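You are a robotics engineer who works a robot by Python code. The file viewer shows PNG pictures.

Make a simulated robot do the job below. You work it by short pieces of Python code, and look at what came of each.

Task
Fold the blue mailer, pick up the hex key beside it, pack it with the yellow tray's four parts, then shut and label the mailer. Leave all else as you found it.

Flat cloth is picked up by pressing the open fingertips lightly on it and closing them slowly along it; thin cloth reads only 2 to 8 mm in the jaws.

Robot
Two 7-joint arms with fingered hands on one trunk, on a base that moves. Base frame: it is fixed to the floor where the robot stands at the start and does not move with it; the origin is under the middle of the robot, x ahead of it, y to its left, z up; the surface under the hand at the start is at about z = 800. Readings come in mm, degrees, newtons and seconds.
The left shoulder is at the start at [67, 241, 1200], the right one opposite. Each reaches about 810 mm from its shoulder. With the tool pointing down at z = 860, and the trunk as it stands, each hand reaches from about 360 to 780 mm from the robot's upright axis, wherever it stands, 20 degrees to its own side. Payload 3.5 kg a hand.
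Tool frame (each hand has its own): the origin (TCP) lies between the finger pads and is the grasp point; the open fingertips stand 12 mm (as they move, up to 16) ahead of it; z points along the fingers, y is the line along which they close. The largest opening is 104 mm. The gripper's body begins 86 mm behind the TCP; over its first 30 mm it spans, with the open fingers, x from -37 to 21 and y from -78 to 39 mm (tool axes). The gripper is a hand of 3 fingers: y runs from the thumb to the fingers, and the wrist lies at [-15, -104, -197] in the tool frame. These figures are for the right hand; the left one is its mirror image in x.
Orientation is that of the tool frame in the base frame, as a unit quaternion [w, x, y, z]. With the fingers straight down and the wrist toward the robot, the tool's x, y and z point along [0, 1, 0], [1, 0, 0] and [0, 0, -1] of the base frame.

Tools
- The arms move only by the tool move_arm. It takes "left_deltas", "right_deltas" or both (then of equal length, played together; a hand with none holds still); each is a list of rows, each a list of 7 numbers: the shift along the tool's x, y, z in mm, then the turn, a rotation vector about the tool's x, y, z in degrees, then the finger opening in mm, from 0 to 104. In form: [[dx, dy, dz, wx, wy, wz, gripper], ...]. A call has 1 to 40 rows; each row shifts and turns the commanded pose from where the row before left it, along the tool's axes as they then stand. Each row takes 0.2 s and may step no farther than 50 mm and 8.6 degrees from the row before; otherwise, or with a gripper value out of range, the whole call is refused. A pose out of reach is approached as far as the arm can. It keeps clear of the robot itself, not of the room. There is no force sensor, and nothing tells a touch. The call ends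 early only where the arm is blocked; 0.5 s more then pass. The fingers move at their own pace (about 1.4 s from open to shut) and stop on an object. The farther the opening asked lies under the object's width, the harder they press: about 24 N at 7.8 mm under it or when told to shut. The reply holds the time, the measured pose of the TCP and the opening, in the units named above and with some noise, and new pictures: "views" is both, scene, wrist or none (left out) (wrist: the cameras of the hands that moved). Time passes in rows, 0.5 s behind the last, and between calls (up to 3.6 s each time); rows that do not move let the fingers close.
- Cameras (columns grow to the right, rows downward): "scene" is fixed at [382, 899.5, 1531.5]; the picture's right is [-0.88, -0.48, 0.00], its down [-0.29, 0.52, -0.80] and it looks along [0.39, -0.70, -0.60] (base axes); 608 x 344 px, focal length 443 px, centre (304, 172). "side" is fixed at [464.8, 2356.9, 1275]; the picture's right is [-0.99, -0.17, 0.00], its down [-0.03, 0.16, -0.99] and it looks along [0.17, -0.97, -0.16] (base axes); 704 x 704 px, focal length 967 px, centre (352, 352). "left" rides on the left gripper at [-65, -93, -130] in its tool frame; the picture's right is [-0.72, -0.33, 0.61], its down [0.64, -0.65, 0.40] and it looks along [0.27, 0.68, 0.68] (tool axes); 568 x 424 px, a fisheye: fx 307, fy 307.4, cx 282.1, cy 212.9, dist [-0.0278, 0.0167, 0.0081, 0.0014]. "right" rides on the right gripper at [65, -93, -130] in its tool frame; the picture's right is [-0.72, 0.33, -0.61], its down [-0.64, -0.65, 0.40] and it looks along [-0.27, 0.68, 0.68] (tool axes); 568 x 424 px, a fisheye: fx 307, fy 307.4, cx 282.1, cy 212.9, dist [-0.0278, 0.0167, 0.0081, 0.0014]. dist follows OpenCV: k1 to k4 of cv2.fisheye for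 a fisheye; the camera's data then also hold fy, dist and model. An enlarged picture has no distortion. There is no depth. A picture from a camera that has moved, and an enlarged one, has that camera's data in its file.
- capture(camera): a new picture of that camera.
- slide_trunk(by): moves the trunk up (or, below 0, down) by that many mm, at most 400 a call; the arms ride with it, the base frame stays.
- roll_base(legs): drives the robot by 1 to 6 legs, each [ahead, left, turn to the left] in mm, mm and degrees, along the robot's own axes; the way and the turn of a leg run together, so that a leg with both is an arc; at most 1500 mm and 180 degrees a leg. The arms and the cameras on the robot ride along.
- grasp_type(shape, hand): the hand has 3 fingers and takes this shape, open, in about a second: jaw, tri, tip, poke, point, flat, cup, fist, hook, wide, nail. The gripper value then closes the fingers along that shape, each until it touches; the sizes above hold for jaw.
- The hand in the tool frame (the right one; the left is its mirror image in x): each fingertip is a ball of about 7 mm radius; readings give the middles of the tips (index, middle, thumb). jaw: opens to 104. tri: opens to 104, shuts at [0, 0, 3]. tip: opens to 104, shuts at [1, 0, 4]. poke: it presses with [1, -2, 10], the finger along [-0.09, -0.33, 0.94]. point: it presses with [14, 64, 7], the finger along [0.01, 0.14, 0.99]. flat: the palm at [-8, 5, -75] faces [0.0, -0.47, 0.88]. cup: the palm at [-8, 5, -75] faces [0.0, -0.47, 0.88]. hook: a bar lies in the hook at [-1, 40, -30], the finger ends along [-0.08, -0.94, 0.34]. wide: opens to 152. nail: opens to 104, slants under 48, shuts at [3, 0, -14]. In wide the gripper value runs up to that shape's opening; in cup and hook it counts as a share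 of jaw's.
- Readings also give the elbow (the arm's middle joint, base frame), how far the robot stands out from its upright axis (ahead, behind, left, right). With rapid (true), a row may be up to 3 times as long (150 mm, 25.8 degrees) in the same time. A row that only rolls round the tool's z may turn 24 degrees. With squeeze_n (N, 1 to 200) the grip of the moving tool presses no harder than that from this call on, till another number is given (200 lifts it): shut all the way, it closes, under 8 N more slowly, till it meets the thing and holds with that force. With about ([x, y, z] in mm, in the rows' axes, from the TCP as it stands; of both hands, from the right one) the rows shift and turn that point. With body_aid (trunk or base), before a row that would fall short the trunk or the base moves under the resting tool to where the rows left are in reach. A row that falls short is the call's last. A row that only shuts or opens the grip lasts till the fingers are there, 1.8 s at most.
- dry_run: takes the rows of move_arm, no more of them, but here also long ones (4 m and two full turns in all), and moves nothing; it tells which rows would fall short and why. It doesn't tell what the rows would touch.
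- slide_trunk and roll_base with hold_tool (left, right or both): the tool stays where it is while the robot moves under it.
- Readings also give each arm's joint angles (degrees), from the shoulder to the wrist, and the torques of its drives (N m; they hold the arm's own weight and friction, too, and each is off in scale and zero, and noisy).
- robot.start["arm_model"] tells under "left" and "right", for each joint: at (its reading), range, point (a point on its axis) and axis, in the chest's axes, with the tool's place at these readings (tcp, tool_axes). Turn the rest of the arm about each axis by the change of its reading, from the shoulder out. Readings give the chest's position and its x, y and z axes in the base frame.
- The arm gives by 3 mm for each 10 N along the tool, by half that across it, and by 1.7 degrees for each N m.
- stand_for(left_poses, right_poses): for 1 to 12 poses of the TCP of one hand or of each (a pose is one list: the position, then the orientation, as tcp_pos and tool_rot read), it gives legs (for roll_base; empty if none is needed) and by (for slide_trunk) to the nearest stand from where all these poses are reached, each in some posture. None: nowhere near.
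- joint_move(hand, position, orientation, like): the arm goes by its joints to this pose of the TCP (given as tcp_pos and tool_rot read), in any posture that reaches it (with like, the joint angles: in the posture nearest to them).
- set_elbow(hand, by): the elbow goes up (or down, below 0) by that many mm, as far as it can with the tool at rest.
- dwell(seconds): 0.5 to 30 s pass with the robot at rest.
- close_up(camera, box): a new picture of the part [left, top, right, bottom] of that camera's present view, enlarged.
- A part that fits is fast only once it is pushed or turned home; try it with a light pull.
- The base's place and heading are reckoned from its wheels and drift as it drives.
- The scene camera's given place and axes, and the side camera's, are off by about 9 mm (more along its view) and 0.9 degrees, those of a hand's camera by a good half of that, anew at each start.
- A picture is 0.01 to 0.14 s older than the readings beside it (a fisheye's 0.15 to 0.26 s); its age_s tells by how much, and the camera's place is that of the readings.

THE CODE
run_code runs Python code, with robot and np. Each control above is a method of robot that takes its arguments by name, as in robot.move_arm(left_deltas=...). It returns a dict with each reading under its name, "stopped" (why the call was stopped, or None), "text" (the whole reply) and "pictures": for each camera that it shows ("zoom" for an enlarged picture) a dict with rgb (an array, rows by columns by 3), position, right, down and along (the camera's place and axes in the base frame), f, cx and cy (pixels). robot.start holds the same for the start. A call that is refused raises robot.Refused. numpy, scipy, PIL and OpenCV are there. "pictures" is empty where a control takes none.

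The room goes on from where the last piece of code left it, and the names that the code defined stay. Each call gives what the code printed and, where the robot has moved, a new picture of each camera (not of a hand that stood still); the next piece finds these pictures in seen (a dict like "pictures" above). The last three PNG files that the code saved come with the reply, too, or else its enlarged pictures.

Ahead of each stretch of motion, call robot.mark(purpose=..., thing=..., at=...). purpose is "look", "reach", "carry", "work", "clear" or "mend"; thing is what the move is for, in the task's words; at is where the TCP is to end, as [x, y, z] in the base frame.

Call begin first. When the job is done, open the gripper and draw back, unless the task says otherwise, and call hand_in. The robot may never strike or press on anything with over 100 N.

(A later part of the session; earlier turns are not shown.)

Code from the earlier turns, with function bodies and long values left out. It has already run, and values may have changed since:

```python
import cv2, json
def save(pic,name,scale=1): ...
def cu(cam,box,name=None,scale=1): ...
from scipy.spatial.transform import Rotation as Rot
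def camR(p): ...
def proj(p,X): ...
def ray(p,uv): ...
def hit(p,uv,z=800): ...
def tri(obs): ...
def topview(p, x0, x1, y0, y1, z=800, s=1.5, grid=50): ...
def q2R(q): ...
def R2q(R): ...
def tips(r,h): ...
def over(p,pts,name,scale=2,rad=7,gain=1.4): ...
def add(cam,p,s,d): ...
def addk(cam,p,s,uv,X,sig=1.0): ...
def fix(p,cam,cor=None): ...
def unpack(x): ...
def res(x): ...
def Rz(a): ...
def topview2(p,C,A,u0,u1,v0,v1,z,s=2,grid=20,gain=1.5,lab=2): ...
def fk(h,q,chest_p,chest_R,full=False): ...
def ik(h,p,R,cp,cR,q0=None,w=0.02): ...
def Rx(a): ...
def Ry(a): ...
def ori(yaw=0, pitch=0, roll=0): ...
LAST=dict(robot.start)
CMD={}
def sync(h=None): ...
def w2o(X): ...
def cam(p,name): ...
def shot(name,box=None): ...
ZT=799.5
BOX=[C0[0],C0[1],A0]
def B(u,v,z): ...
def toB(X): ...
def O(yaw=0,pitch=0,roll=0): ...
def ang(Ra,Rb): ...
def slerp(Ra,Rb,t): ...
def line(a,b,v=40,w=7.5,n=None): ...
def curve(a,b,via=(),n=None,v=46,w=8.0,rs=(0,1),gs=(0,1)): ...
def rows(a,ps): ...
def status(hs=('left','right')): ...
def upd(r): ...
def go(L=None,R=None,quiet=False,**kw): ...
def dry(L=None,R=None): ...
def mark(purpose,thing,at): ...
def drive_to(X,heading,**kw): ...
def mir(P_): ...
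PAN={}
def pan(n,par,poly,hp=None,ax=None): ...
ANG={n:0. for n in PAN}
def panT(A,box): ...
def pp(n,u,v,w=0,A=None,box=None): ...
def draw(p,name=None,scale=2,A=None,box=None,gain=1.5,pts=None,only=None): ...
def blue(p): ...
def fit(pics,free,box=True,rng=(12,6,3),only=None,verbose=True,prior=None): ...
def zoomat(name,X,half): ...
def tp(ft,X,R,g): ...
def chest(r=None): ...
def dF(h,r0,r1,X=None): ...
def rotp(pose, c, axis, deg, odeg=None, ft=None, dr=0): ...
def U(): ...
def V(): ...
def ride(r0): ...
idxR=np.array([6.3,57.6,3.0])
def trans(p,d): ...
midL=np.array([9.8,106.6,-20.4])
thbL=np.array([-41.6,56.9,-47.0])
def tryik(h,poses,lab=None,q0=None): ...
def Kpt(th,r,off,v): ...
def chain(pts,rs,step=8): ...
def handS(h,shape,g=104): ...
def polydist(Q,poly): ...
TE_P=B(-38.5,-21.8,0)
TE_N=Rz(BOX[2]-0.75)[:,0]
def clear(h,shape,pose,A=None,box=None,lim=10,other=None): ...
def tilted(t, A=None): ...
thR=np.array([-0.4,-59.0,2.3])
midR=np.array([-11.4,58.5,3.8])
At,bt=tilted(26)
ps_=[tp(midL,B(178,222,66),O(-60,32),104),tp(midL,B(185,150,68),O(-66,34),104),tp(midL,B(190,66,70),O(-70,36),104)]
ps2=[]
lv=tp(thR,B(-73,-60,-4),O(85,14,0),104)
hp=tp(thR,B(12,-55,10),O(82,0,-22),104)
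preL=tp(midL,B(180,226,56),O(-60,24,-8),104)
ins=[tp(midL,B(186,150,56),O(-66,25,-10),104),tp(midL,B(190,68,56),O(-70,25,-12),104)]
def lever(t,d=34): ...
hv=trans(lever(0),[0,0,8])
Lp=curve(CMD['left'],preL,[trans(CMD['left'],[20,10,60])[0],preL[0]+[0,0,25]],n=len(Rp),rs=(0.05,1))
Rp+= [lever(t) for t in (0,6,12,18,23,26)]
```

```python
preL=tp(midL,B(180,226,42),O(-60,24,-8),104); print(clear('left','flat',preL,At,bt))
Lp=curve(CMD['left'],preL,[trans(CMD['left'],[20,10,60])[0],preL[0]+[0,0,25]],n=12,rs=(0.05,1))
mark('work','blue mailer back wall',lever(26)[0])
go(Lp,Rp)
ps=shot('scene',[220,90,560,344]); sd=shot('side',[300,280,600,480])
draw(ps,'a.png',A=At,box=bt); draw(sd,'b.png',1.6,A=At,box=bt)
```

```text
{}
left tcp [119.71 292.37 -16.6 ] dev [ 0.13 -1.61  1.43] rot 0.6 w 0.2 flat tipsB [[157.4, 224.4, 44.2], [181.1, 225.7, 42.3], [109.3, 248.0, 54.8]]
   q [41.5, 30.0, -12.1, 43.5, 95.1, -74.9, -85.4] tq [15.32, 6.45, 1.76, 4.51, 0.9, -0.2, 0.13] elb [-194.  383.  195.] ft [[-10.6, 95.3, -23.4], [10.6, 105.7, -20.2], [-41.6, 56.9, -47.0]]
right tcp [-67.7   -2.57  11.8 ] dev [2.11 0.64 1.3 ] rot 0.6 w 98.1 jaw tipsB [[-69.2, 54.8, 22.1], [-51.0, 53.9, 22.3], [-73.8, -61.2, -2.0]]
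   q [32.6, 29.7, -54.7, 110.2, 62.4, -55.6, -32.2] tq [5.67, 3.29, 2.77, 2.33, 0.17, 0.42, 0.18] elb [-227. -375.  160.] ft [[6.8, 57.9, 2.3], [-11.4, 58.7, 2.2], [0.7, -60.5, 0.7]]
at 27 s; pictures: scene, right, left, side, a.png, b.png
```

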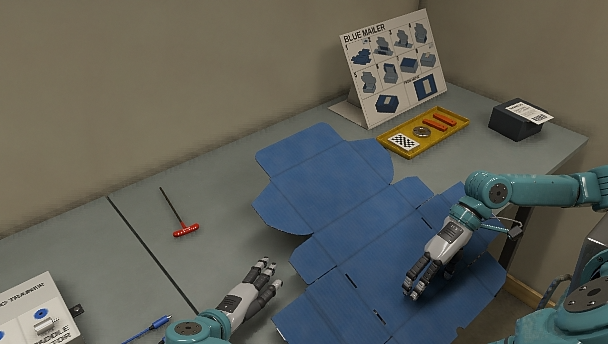

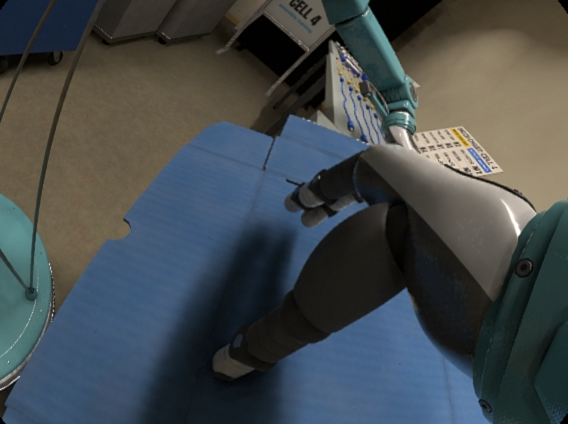

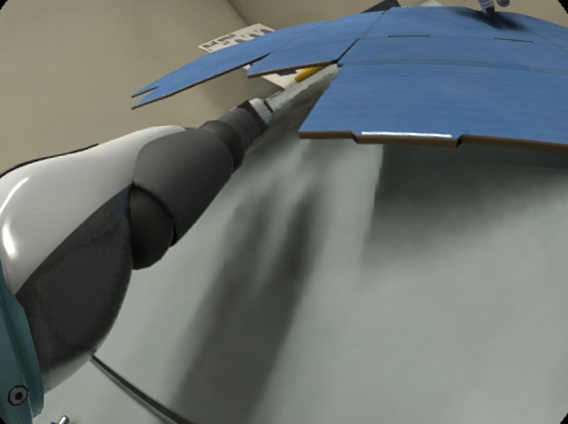

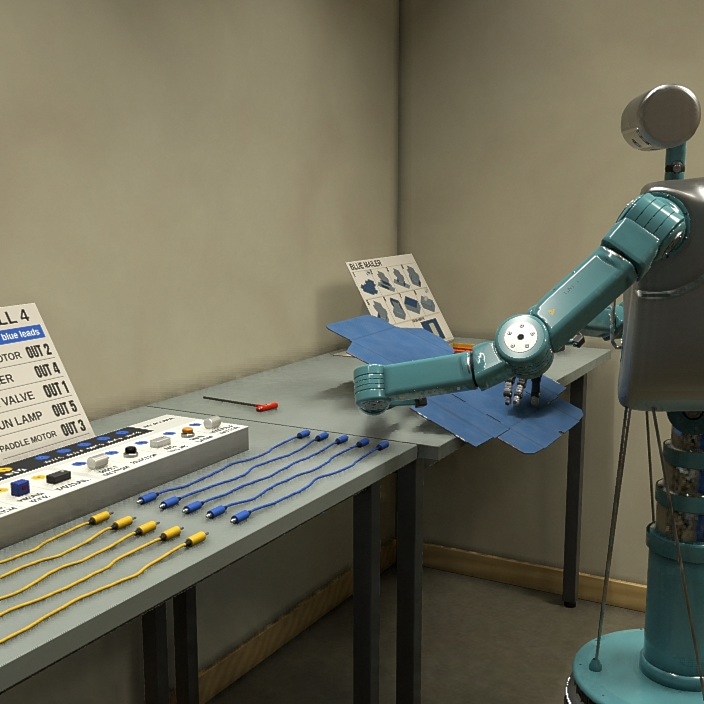

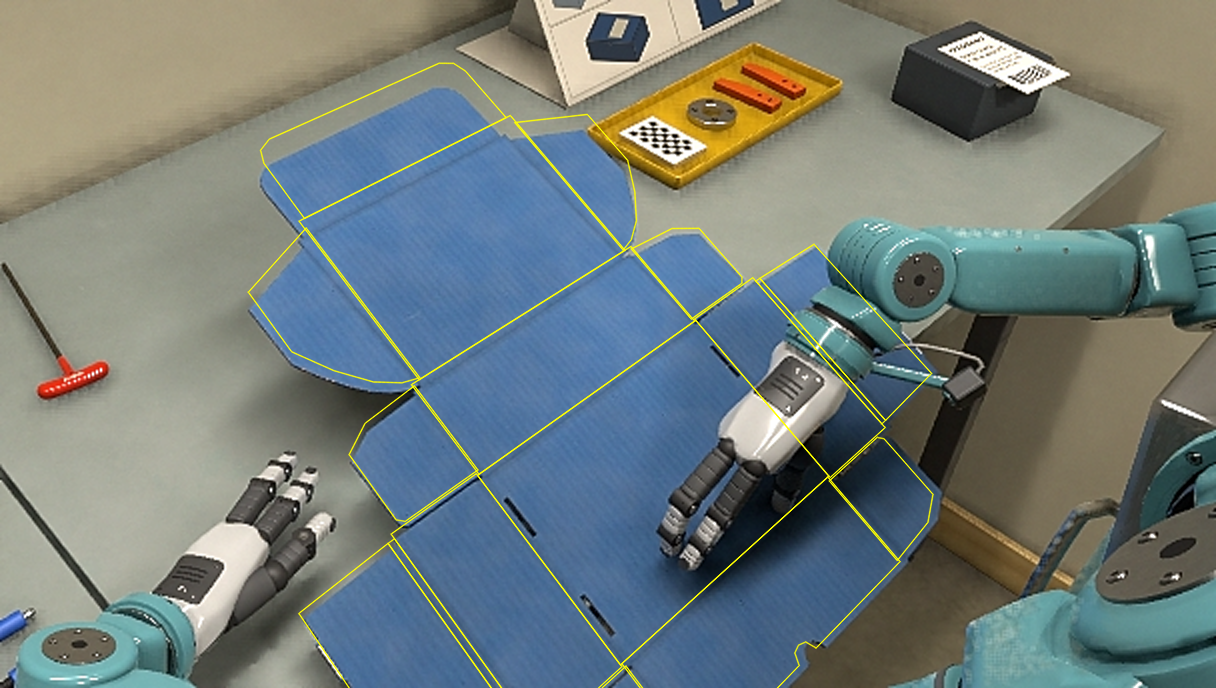

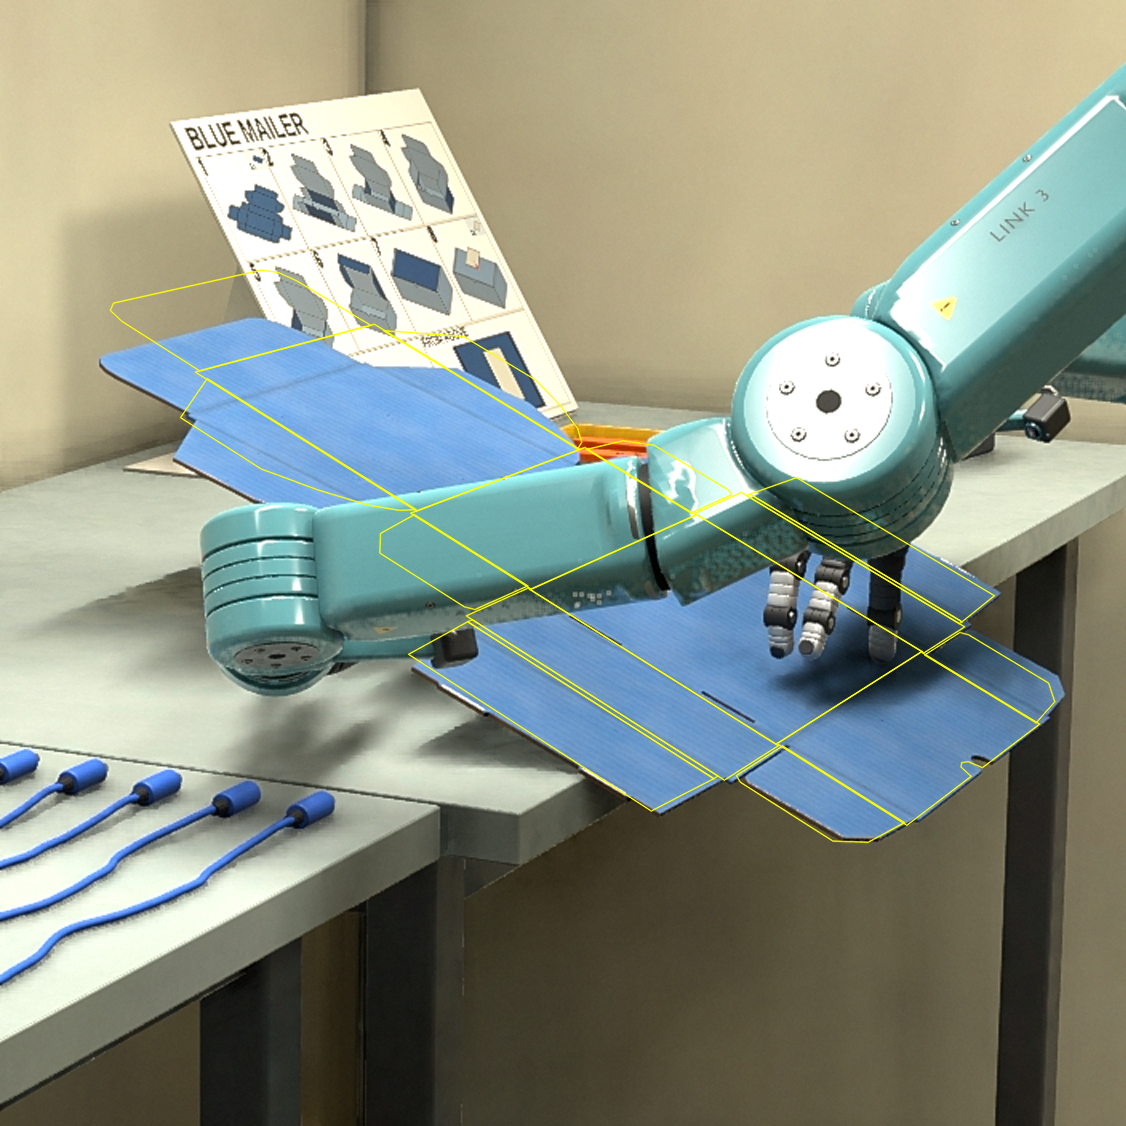

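```python
BOXF=list(BOX); ANGF=dict(ANG)
At,bt=tilted(24); ANG.update(At); BOX[:]=bt
A2,b2=fit([ps,sd,shot('right')],['ty','dz','K','lid'],rng=(20,12,6,3))
ANG.update(ANGF); BOX[:]=BOXF; At,bt=A2,b2
ins=[tp(midL,B(186,185,38),O(-63,24,-10),104),tp(midL,B(190,145,35),O(-67,22,-12),104),tp(midL,B(194,105,34),O(-71,19,-14),104),tp(midL,B(196,64,34),O(-74,16,-14),104)]
for p in [CMD['left']]+ins: print(toB(p[0]+p[1]@thbL),toB(p[0]+p[1]@[-65,-93,-130]),clear('left','flat',p,At,bt))
tryik('left',ins);
```

```text
fit n 653 med res 0.50 box [521.98 246.57 -18.45] d [-3.03 -1.85] 0.1 {'ty': np.float64(-23.6), 'dz': np.float64(12.9), 'K': np.float64(0.9), 'lid': np.float64(-4.5)}
[108.3  249.52  53.2 ] [  4.67 386.8   71.17] {}
[116.01 212.44  50.95] [ 20.28 355.24  69.64] {'thb:KEL': 9.9}
[122.98 177.44  51.6 ] [ 39.44 326.74  76.81] {'thb:KEL': 5.4}
[130.78 142.09  55.14] [ 61.16 296.6   89.59] {'thb:KEL': 0.6}
[135.63 104.02  57.95] [ 76.73 260.83 100.94] {'palm:KEL': 6.6, 'palm:DL': 6.7, 'thb:K': 4.5, 'thb:KEL': -3.4}
0 err 0.0 [ 45  26 -15  40  94 -75 -86] elb [-175.  361.  199.] wr [ 82. 429. 112.]
1 err 0.0 [ 51  22 -18  33  91 -77 -86] elb [-148.  338.  213.] wr [109. 395. 117.]
2 err 0.1 [ 61  15 -22  17  87 -79 -90] elb [-110.  304.  248.] wr [138. 358. 128.]
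3 err 2.1 [ 66  10 -25  11  85 -77 -90] elb [-94. 275. 266.] wr [154. 314. 143.]
at 27 s; pictures: none, as the robot has not moved
```

```python
ins=[tp(midL,B(186,185,35),O(-63,23,-10),104),tp(midL,B(190,145,31),O(-67,21,-11),104),tp(midL,B(194,105,29),O(-71,19,-12),104),tp(midL,B(195,80,28),O(-73,18,-12),104),tp(midL,B(195,64,28),O(-74,17,-12),104)]
for p in ins: print(toB(p[0]+p[1]@thbL),toB(p[0]+p[1]@[-65,-93,-130]),clear('left','flat',p,At,bt))
mark('reach','blue mailer back wall',ins[-1][0])
go(ins)
def holdR(u,z,roll,vt=-50,yaw=84,pitch=-1.2):
    R=O(yaw,pitch,roll); return tp(thR,B(u,vt,z),R,104)
hp=holdR(14,7.5,-14); print(toB(hp[0]+hp[1]@idxR),toB(hp[0]+hp[1]@midR))
h1=holdR(10,42,-14)
Rp=curve(CMD['right'],h1,[trans(CMD['right'],[0,0,45])[0],trans(h1,[-25,0,15])[0]])+[holdR(11,32,-14),holdR(12,24,-14),holdR(13,17,-14),holdR(14,11,-14),hp]
A20,b20=tilted(20)
for i,p in enumerate(Rp[:-5]): print(i,clear('right','jaw',p,A20,b20,lim=5))
mark('work','blue mailer back wall',hp[0])
go(None,Rp)
ps=shot('scene',[220,60,560,344]); sd=shot('side',[300,240,600,480])
draw(ps,'a.png',A=dict(ANG,K=55)); draw(sd,'b.png',1.6,A=dict(ANG,K=55))
```

```text
[116.19 212.44  48.91] [ 21.05 355.23  70.54] {}
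[122.93 177.29  47.7 ] [ 39.66 326.29  75.5 ] {'thb:KEL': 8.5}
[130.11 141.86  48.46] [ 59.36 295.98  82.35] {'thb:KEL': 5.9}
[132.67 118.97  48.41] [ 68.09 275.12  85.18] {'thb:KEL': 5.2}
[133.61 103.93  49.36] [ 72.51 260.78  88.99] {'palm:KEL': 6.8, 'thb:KEL': 2.8}
left tcp [142.69 183.   -21.1 ] dev [-6.51 32.29 -1.57] rot 3.6 w 0.2 flat tipsB [[169.4, 105.2, 30.5], [194.0, 101.4, 27.9], [130.2, 137.4, 49.2]]
   q [64.3, 13.3, -24.1, 9.6, 88.8, -77.4, -95.1] tq [19.7, 1.25, 1.28, 4.15, 0.89, -0.65, 0.1] elb [-101.  290.  261.] ft [[-11.4, 94.0, -21.6], [10.6, 105.7, -20.2], [-41.6, 56.9, -47.0]]
[20.47 66.52  2.83] [37.84 65.58  6.32]
0 {}
1 {}
2 {'mid:base': 3.5}
right tcp [20.56 11.96 13.8 ] dev [1.03 3.18 5.36] rot 1.5 w 98.3 jaw tipsB [[21.8, 71.5, 9.7], [38.7, 68.8, 12.7], [14.4, -46.2, 11.5]]
   q [43.9, 19.7, -59.6, 99.7, 45.1, -61.7, -27.9] tq [5.99, 2.27, 0.94, -1.62, -0.58, -0.95, 0.23] elb [-173. -329.  176.] ft [[6.0, 59.3, 3.1], [-11.3, 58.4, 4.3], [0.5, -58.5, 1.9]]
at 31 s; pictures: scene, right, left, side, a.png, b.png
```

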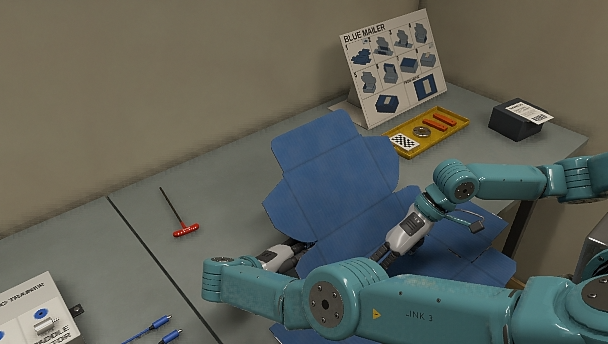

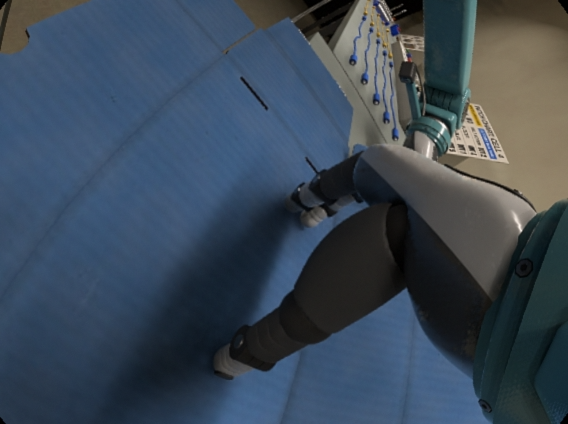

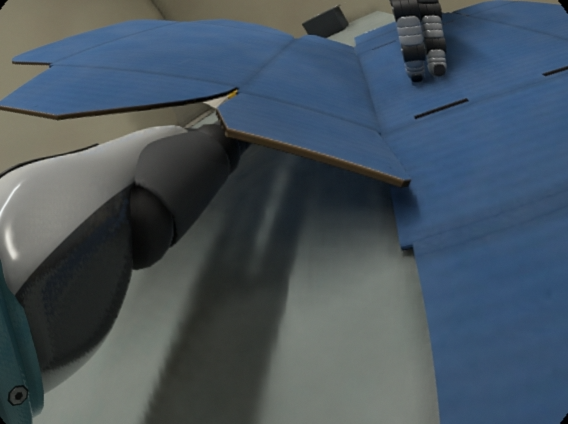

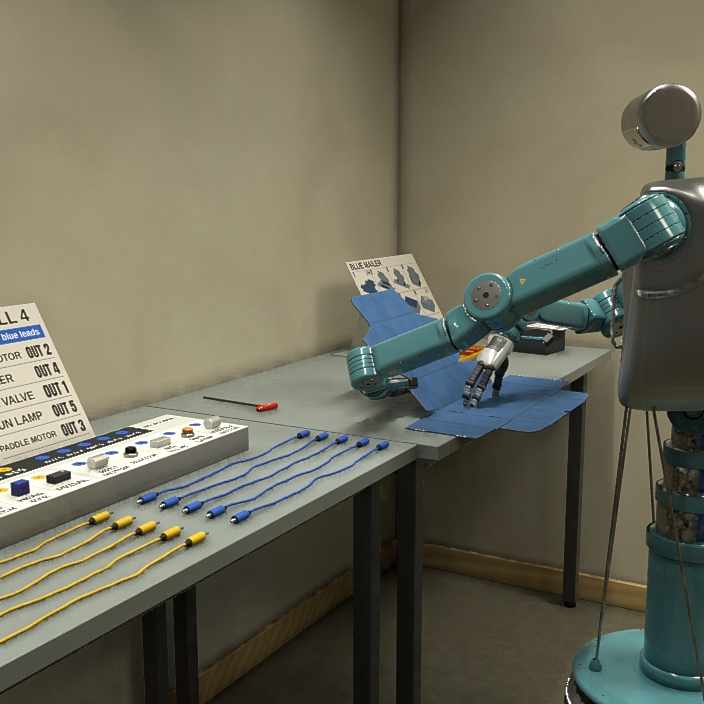

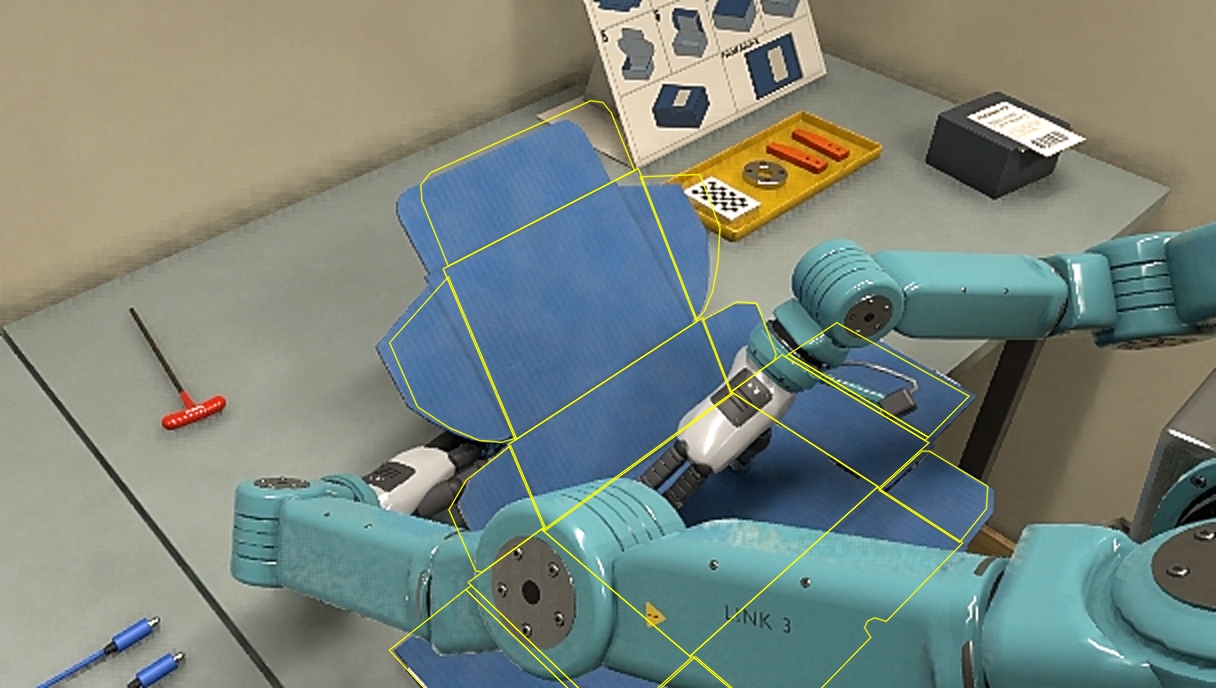

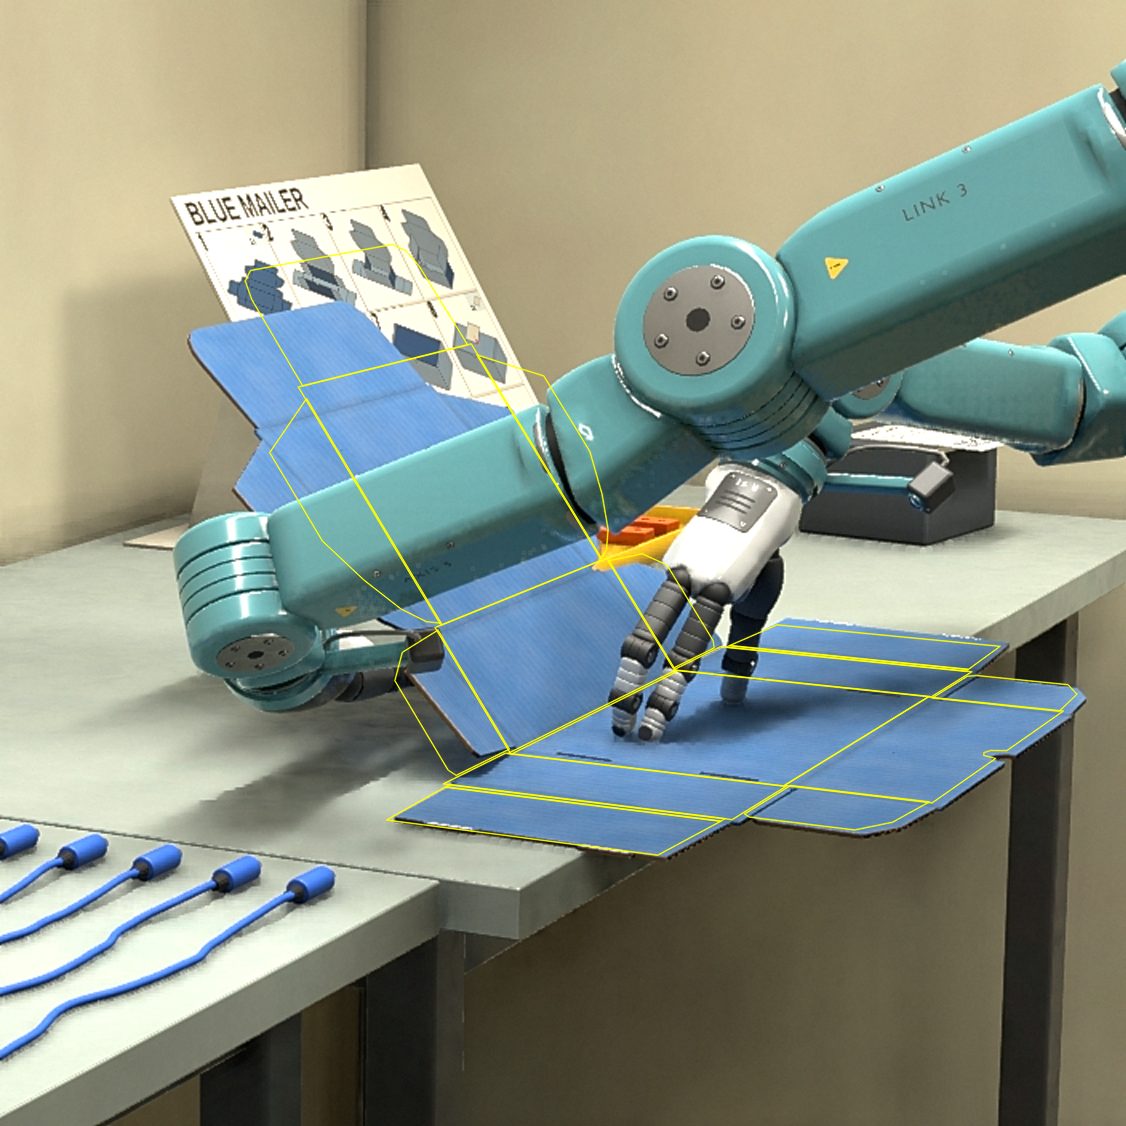

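```python
ANG.update(K=47,lid=-3,KEL=12)
A2,b2=fit([ps,sd,shot('right')],['K','lid','KEL'],rng=(14,8,4,3)); ANG.update(A2); BOX[:]=b2
sync('left')
_go=go
def go(L=None,R=None,quiet=False,**kw):
    r=_go(L,R,quiet=quiet,**kw)
    extra=[l for l in r['text'].split('\n') if not l.startswith(('t:','left_','right_','trunk travel','robot x','stands out','chest'))]
    if extra: print('NOTE:',extra)
    return r
arcK=[]
for th,r,v,yw,pi,ro in ((53,72,130,-67,20,-12),(60,72,121,-67,21,-11),(68,72,113,-68,22,-10),(77,72,110,-70,23,-8),(87,72,108,-73,24,-6),(97,72,108,-77,25,-4),(106,72,108,-80,25,-4),(114,72,108,-82,25,-4)):
    p=tp(thbL,Kpt(th,r,9.5,v),O(yw,pi,ro),104); arcK.append(p); print(th,clear('left','flat',p,dict(ANG,K=th,KEL=0,lid=0),lim=3))
def rollhold(p,deg):
    a=p[0]+p[1]@thR; b=p[0]+p[1]@idxR; ax=(b-a)/np.linalg.norm(b-a); q=rotp(p,a,ax,deg)
    return (q[0]+np.cross(ax,[0,0,1])*np.radians(deg)*7.3,q[1],q[2])
Rp=[rollhold(CMD['right'],-d) for d in (0,3,7,12,17,21,24,24)]
print(toB(Rp[-1][0]+Rp[-1][1]@[-15,-104,-197]),toB(Rp[-1][0]+Rp[-1][1]@idxR),toB(CMD['right'][0]+CMD['right'][1]@idxR))
for th in (114,120,126): print(th,clear('right','jaw',Rp[-1],dict(ANG,K=th,lid=3),lim=15))
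d=dry(arcK,Rp)
```

```text
fit n 674 med res 0.74 box [524.15 246.26 -18.86] d [-4.2  -1.45] -0.31 {'K': np.float64(47.2), 'lid': np.float64(-3.5), 'KEL': np.float64(12.0)}
53 {'thb:K': 0.1, 'thb:KEL': -12.0}
60 {'thb:K': -2.1, 'thb:KEL': -13.0}
68 {'thb:K': -3.9, 'thb:KEL': -14.0}
77 {'thb:K': -3.7, 'thb:KEL': -11.7}
87 {'thb:K': -2.9, 'thb:KEL': -8.8}
97 {'thb:K': -1.8, 'thb:KEL': -5.4}
106 {'thb:K': -1.0, 'thb:KEL': -3.0}
114 {'thb:K': -0.5, 'thb:KEL': -1.5}
[-99.31 -82.95 173.62] [21.26 68.26  2.83] [24.31 68.11  2.83]
114 {'mid:base': 2.7, 'mid:table': 5.7, 'idx:base': -7.0, 'idx:table': -4.0, 'thb:base': -3.5, 'thb:table': -0.5}
120 {'wrist:lid': 15.0, 'mid:base': 2.7, 'mid:table': 5.7, 'idx:base': -7.0, 'idx:table': -4.0, 'thb:base': -3.5, 'thb:table': -0.5}
126 {'palm:lid': 7.1, 'wrist:lid': -6.7, 'wrist:tuck': -6.9, 'wrist:DR': 9.7, 'mid:base': 2.7, 'mid:table': 5.7, 'idx:base': -7.0, 'idx:table': -4.0, 'thb:base': -3.5, 'thb:table': -0.5}
dry 8 rows: every row is in reach
left fingertips at the last pose, as now bent (base frame): [[638.0, 280.0, 863.0], [658.0, 265.0, 864.0], [617.0, 330.0, 873.0]]
right fingertips at the last pose, as now bent (base frame): [[568.0, 305.0, 801.0], [581.0, 299.0, 810.0], [524.0, 196.0, 806.0]]
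at 31 s; pictures: scene, side
```

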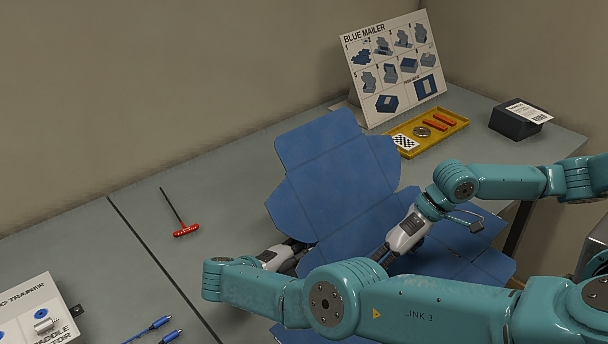

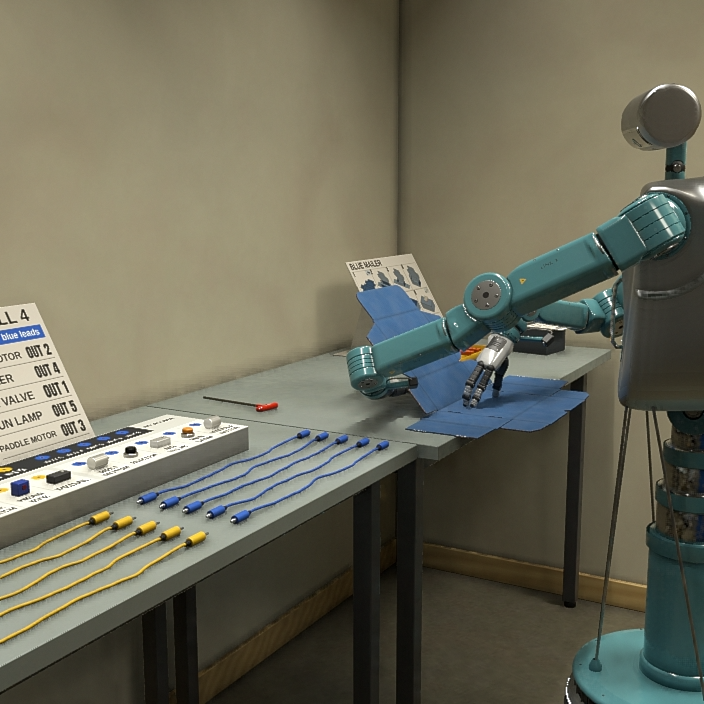

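```python
mark('work','blue mailer back wall',arcK[-1][0])
go(arcK,Rp)
ps=shot('scene',[220,30,560,344]); sd=shot('side',[330,200,620,480])
ANG.update(K=114,lid=2,KEL=3)
A2,b2=fit([ps,sd,shot('right'),shot('left')],['K','lid','KEL'],rng=(14,8,4,3))
draw(ps,'a.png',A=A2,box=b2); draw(sd,'b.png',1.6,A=A2,box=b2)
```

```text
left tcp [ 94.96 145.34   5.4 ] dev [1.99 0.82 3.64] rot 0.2 w 0.2 flat tipsB [[98.8, 68.7, 66.0], [121.9, 61.3, 67.8], [66.0, 109.6, 75.9]]
   q [40.6, 20.7, -19.7, 58.6, 90.0, -79.9, -83.5] tq [14.52, 2.62, 1.21, 4.89, 1.03, -1.08, -0.03] elb [-181.  331.  176.] ft [[-11.1, 94.7, -21.6], [10.6, 105.7, -20.2], [-38.5, 57.4, -48.1]]
right tcp [19.61 16.36 13.6 ] dev [0.52 5.74 4.53] rot 1.5 w 94.5 jaw tipsB [[22.7, 70.2, 9.9], [36.1, 73.4, 18.6], [14.6, -42.2, 11.8]]
   q [33.9, 22.3, -64.3, 110.5, 11.8, -52.9, -23.0] tq [3.67, 5.14, 1.82, -1.92, -0.16, -1.93, 0.0] elb [-213. -335.  146.] ft [[4.3, 53.8, 3.1], [-11.3, 58.4, 4.3], [0.2, -58.8, 0.3]]
NOTE: ["left joints allow a turn about the tool's z of: [30.0, -240.0]", "right joints allow a turn about the tool's z of: [50.0, -210.0]"]
fit n 869 med res 0.81 box [522.56 247.14 -18.38] d [-1.79  0.32] 0.48 {'K': np.float64(108.4), 'lid': np.float64(0.6), 'KEL': np.float64(0.8)}
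at 34 s; pictures: scene, right, left, side, a.png, b.png
```

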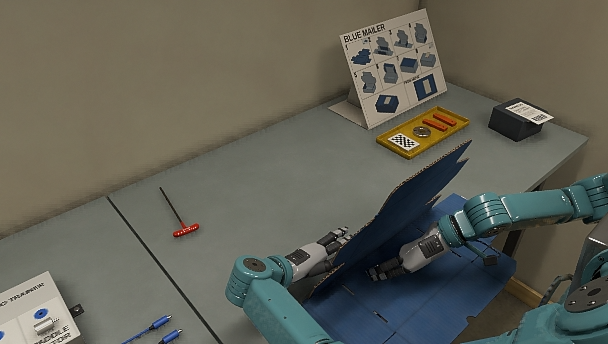

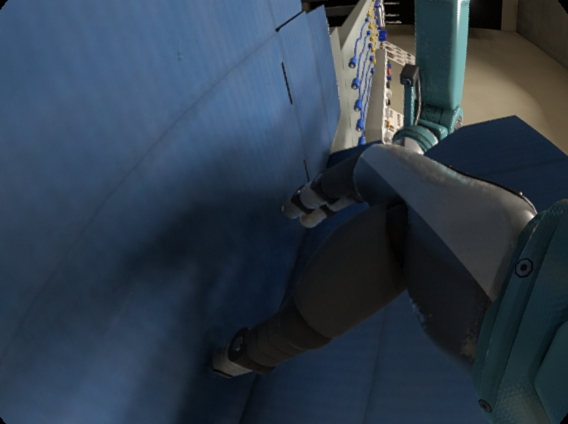

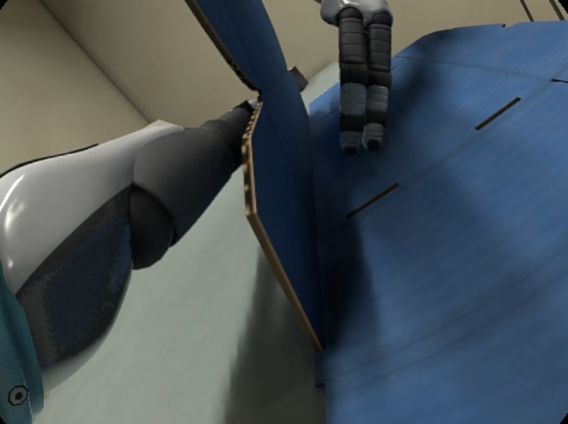

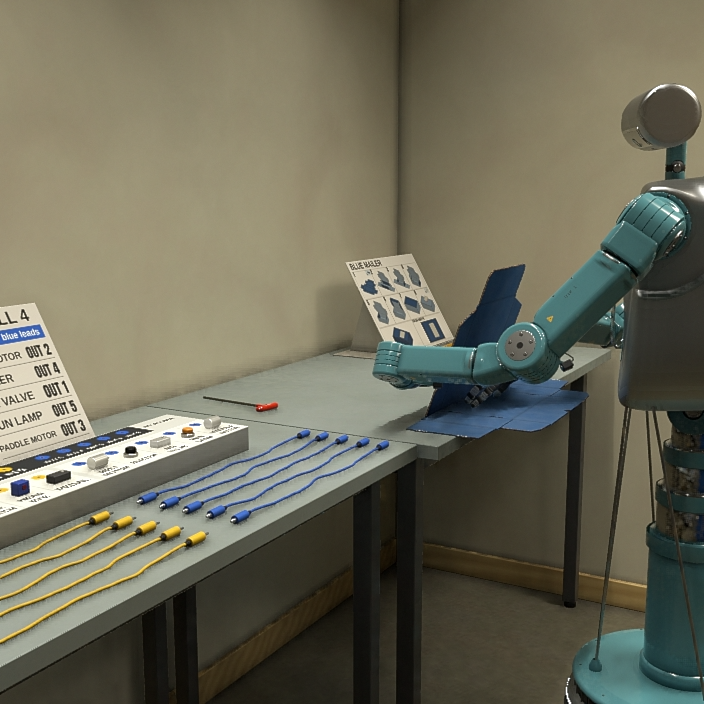

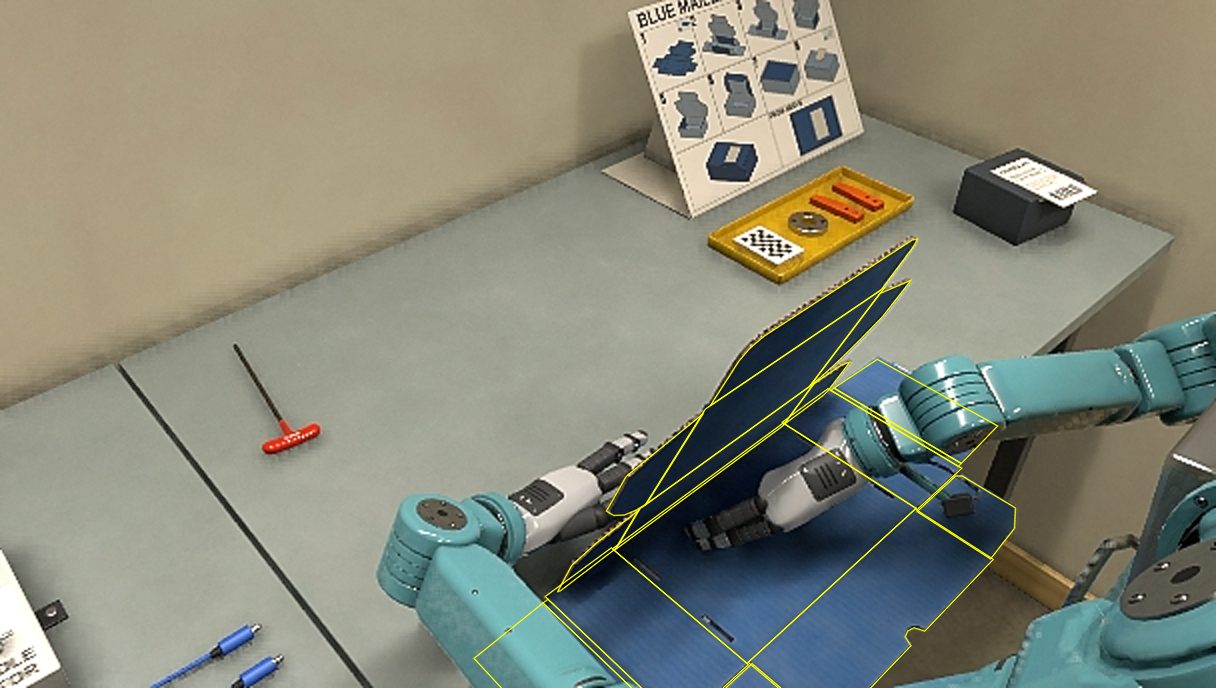

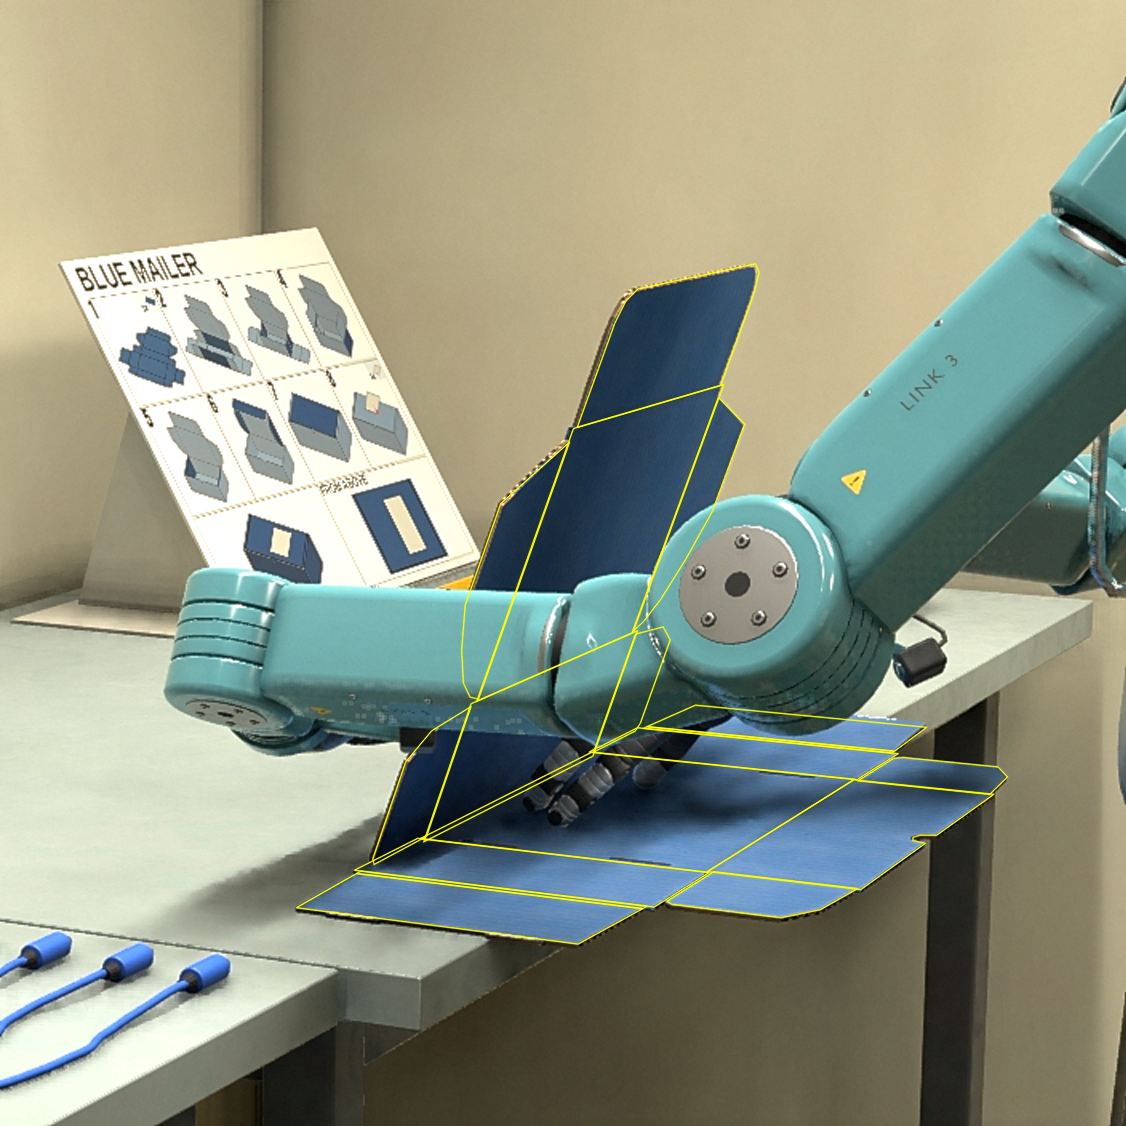

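```python
ANG.update(A2); BOX[:]=b2
back=[tp(thbL,Kpt(th,72,9.5,108),O(yw,24,-5),104) for th,yw in((103,-78),(90,-74),(77,-70))]
mark('work','blue mailer back wall',back[-1][0])
go(back)
ps=shot('scene',[220,30,560,344]); sd=shot('side',[330,200,620,480])
ANG.update(K=82,lid=0,KEL=1)
A2,b2=fit([ps,sd,shot('right'),shot('left')],['K','lid','KEL'],rng=(30,14,8,4,3))
draw(ps,'a.png',A=A2,box=b2); draw(sd,'b.png',1.6,A=A2,box=b2)
```

```text
left tcp [129.4  151.71   2.7 ] dev [0.16 0.62 2.64] rot 0.7 w 0.2 flat tipsB [[148.8, 76.8, 65.0], [174.0, 74.3, 63.6], [111.6, 110.0, 72.1]]
   q [40.0, 21.0, -19.5, 59.3, 88.4, -70.0, -76.3] tq [14.81, 3.31, 1.88, 5.47, 0.81, -0.16, 0.1] elb [-182.  334.  174.] ft [[-12.4, 95.6, -24.0], [10.6, 105.7, -20.2], [-36.9, 57.8, -46.5]]
NOTE: ["left joints allow a turn about the tool's z of: [30.0, -210.0]"]
fit n 729 med res 0.67 box [521.78 244.94 -18.21] d [-0.04 -2.33] 0.17 {'K': np.float64(78.3), 'lid': np.float64(-0.4), 'KEL': np.float64(2.8)}
at 36 s; pictures: scene, left, side, a.png, b.png
```

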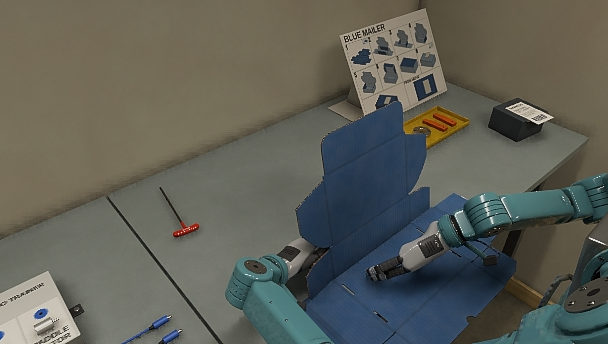

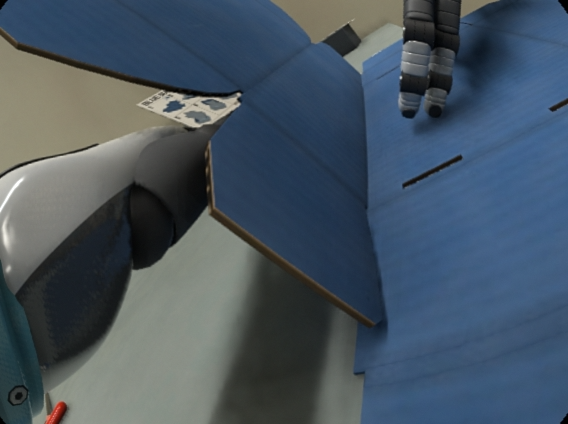

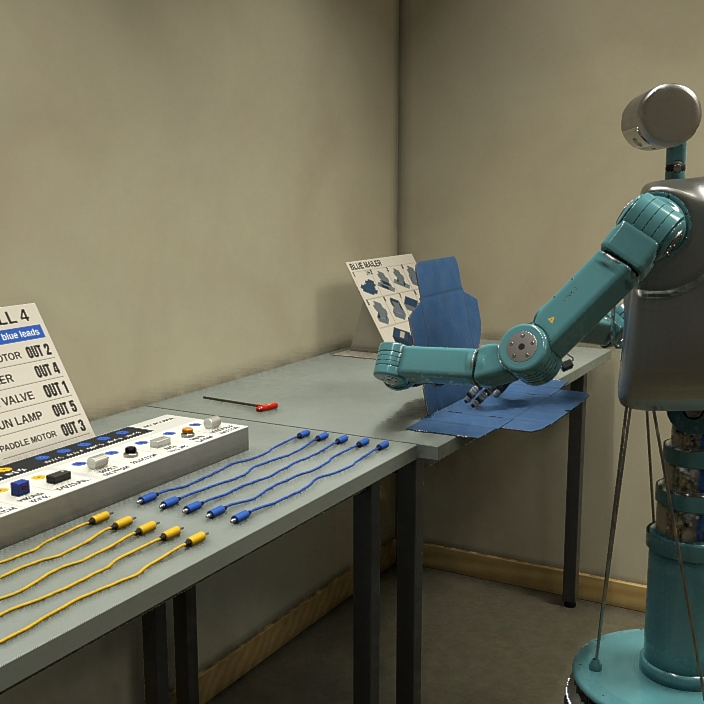

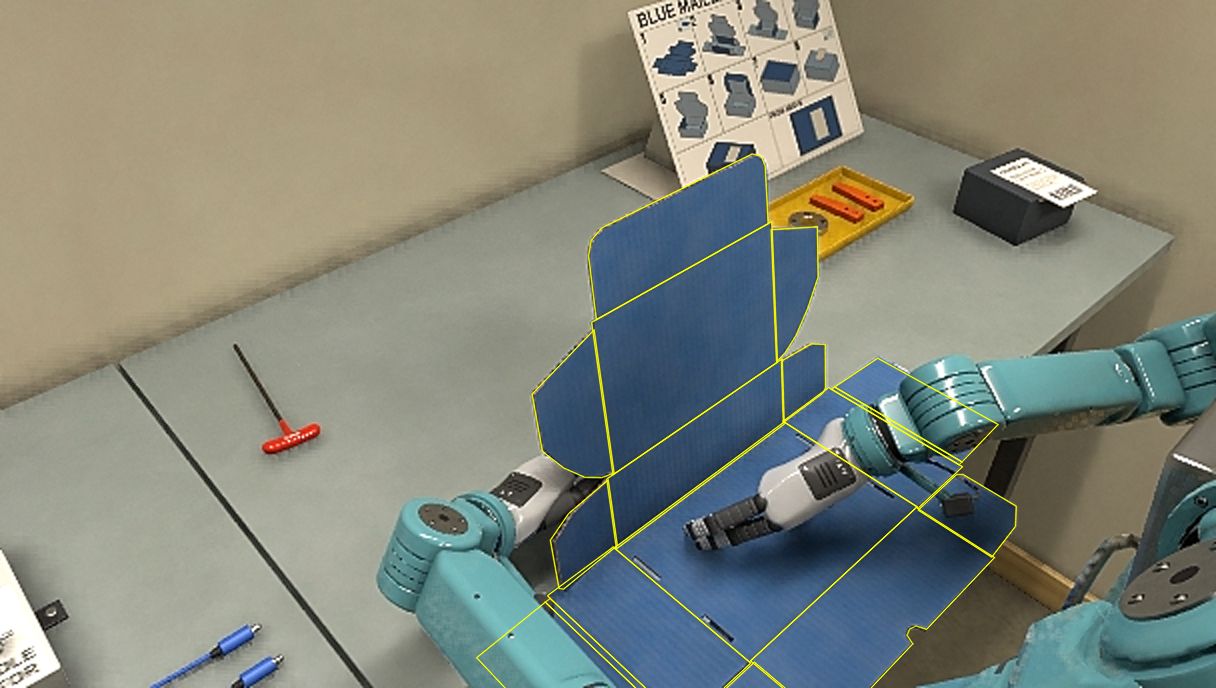

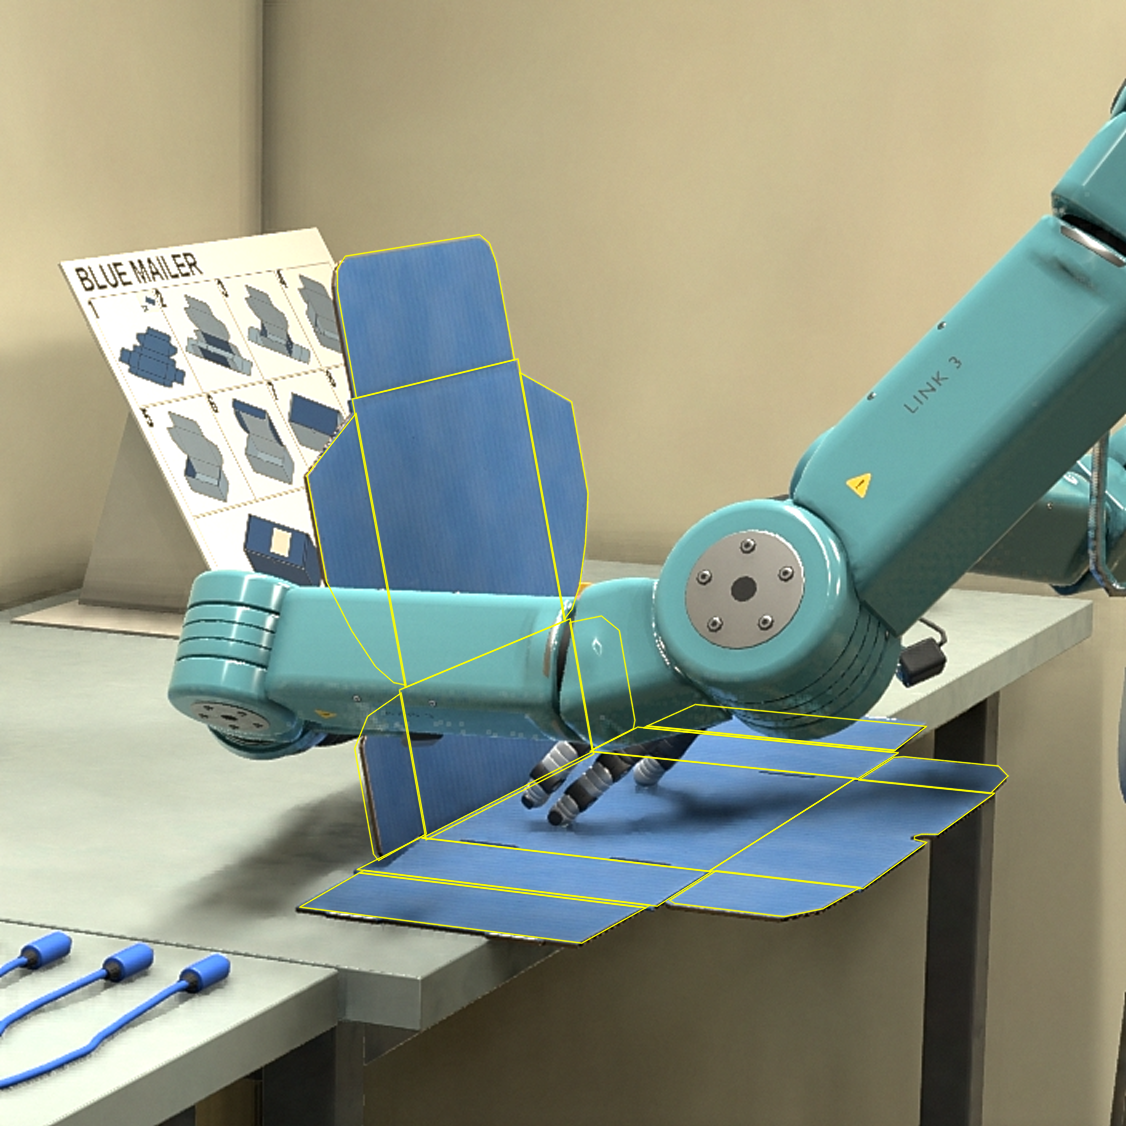

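```python
ANG.update(A2); BOX[:]=b2
def meas(h): return (np.array(LAST[h+'_tcp_pos']),q2R(LAST[h+'_tool_rot']),CMD[h][2])
print(clear('left','flat',meas('left')))
TL=tips(LAST,'left')
z1=zoomat('scene',TL[2]+[0,40,-10],45); draw(z1,'a.png',2,pts=TL,gain=2)
z2=shot('left',[130,60,400,340]); draw(z2,'b.png',2,pts=TL,gain=2)
fit([shot('left')],['KEL'],box=False);fit([shot('scene',[220,30,560,344]),shot('side',[330,200,620,480])],['K','lid','KEL','KER'],box=False);
```

```text
{'thb:K': -2.3, 'thb:lid': 3.6, 'thb:KEL': -7.6, 'thb:DL': 4.4}
fit n 125 med res 1.45 box [521.78 244.94 -18.21] d [0. 0.] 0.0 {'KEL': np.float64(4.3)}
fit n 558 med res 0.56 box [521.78 244.94 -18.21] d [0. 0.] 0.0 {'K': np.float64(79.0), 'lid': np.float64(-0.4), 'KEL': np.float64(9.8), 'KER': np.float64(-0.1)}
at 40 s; pictures: a.png, b.png
```

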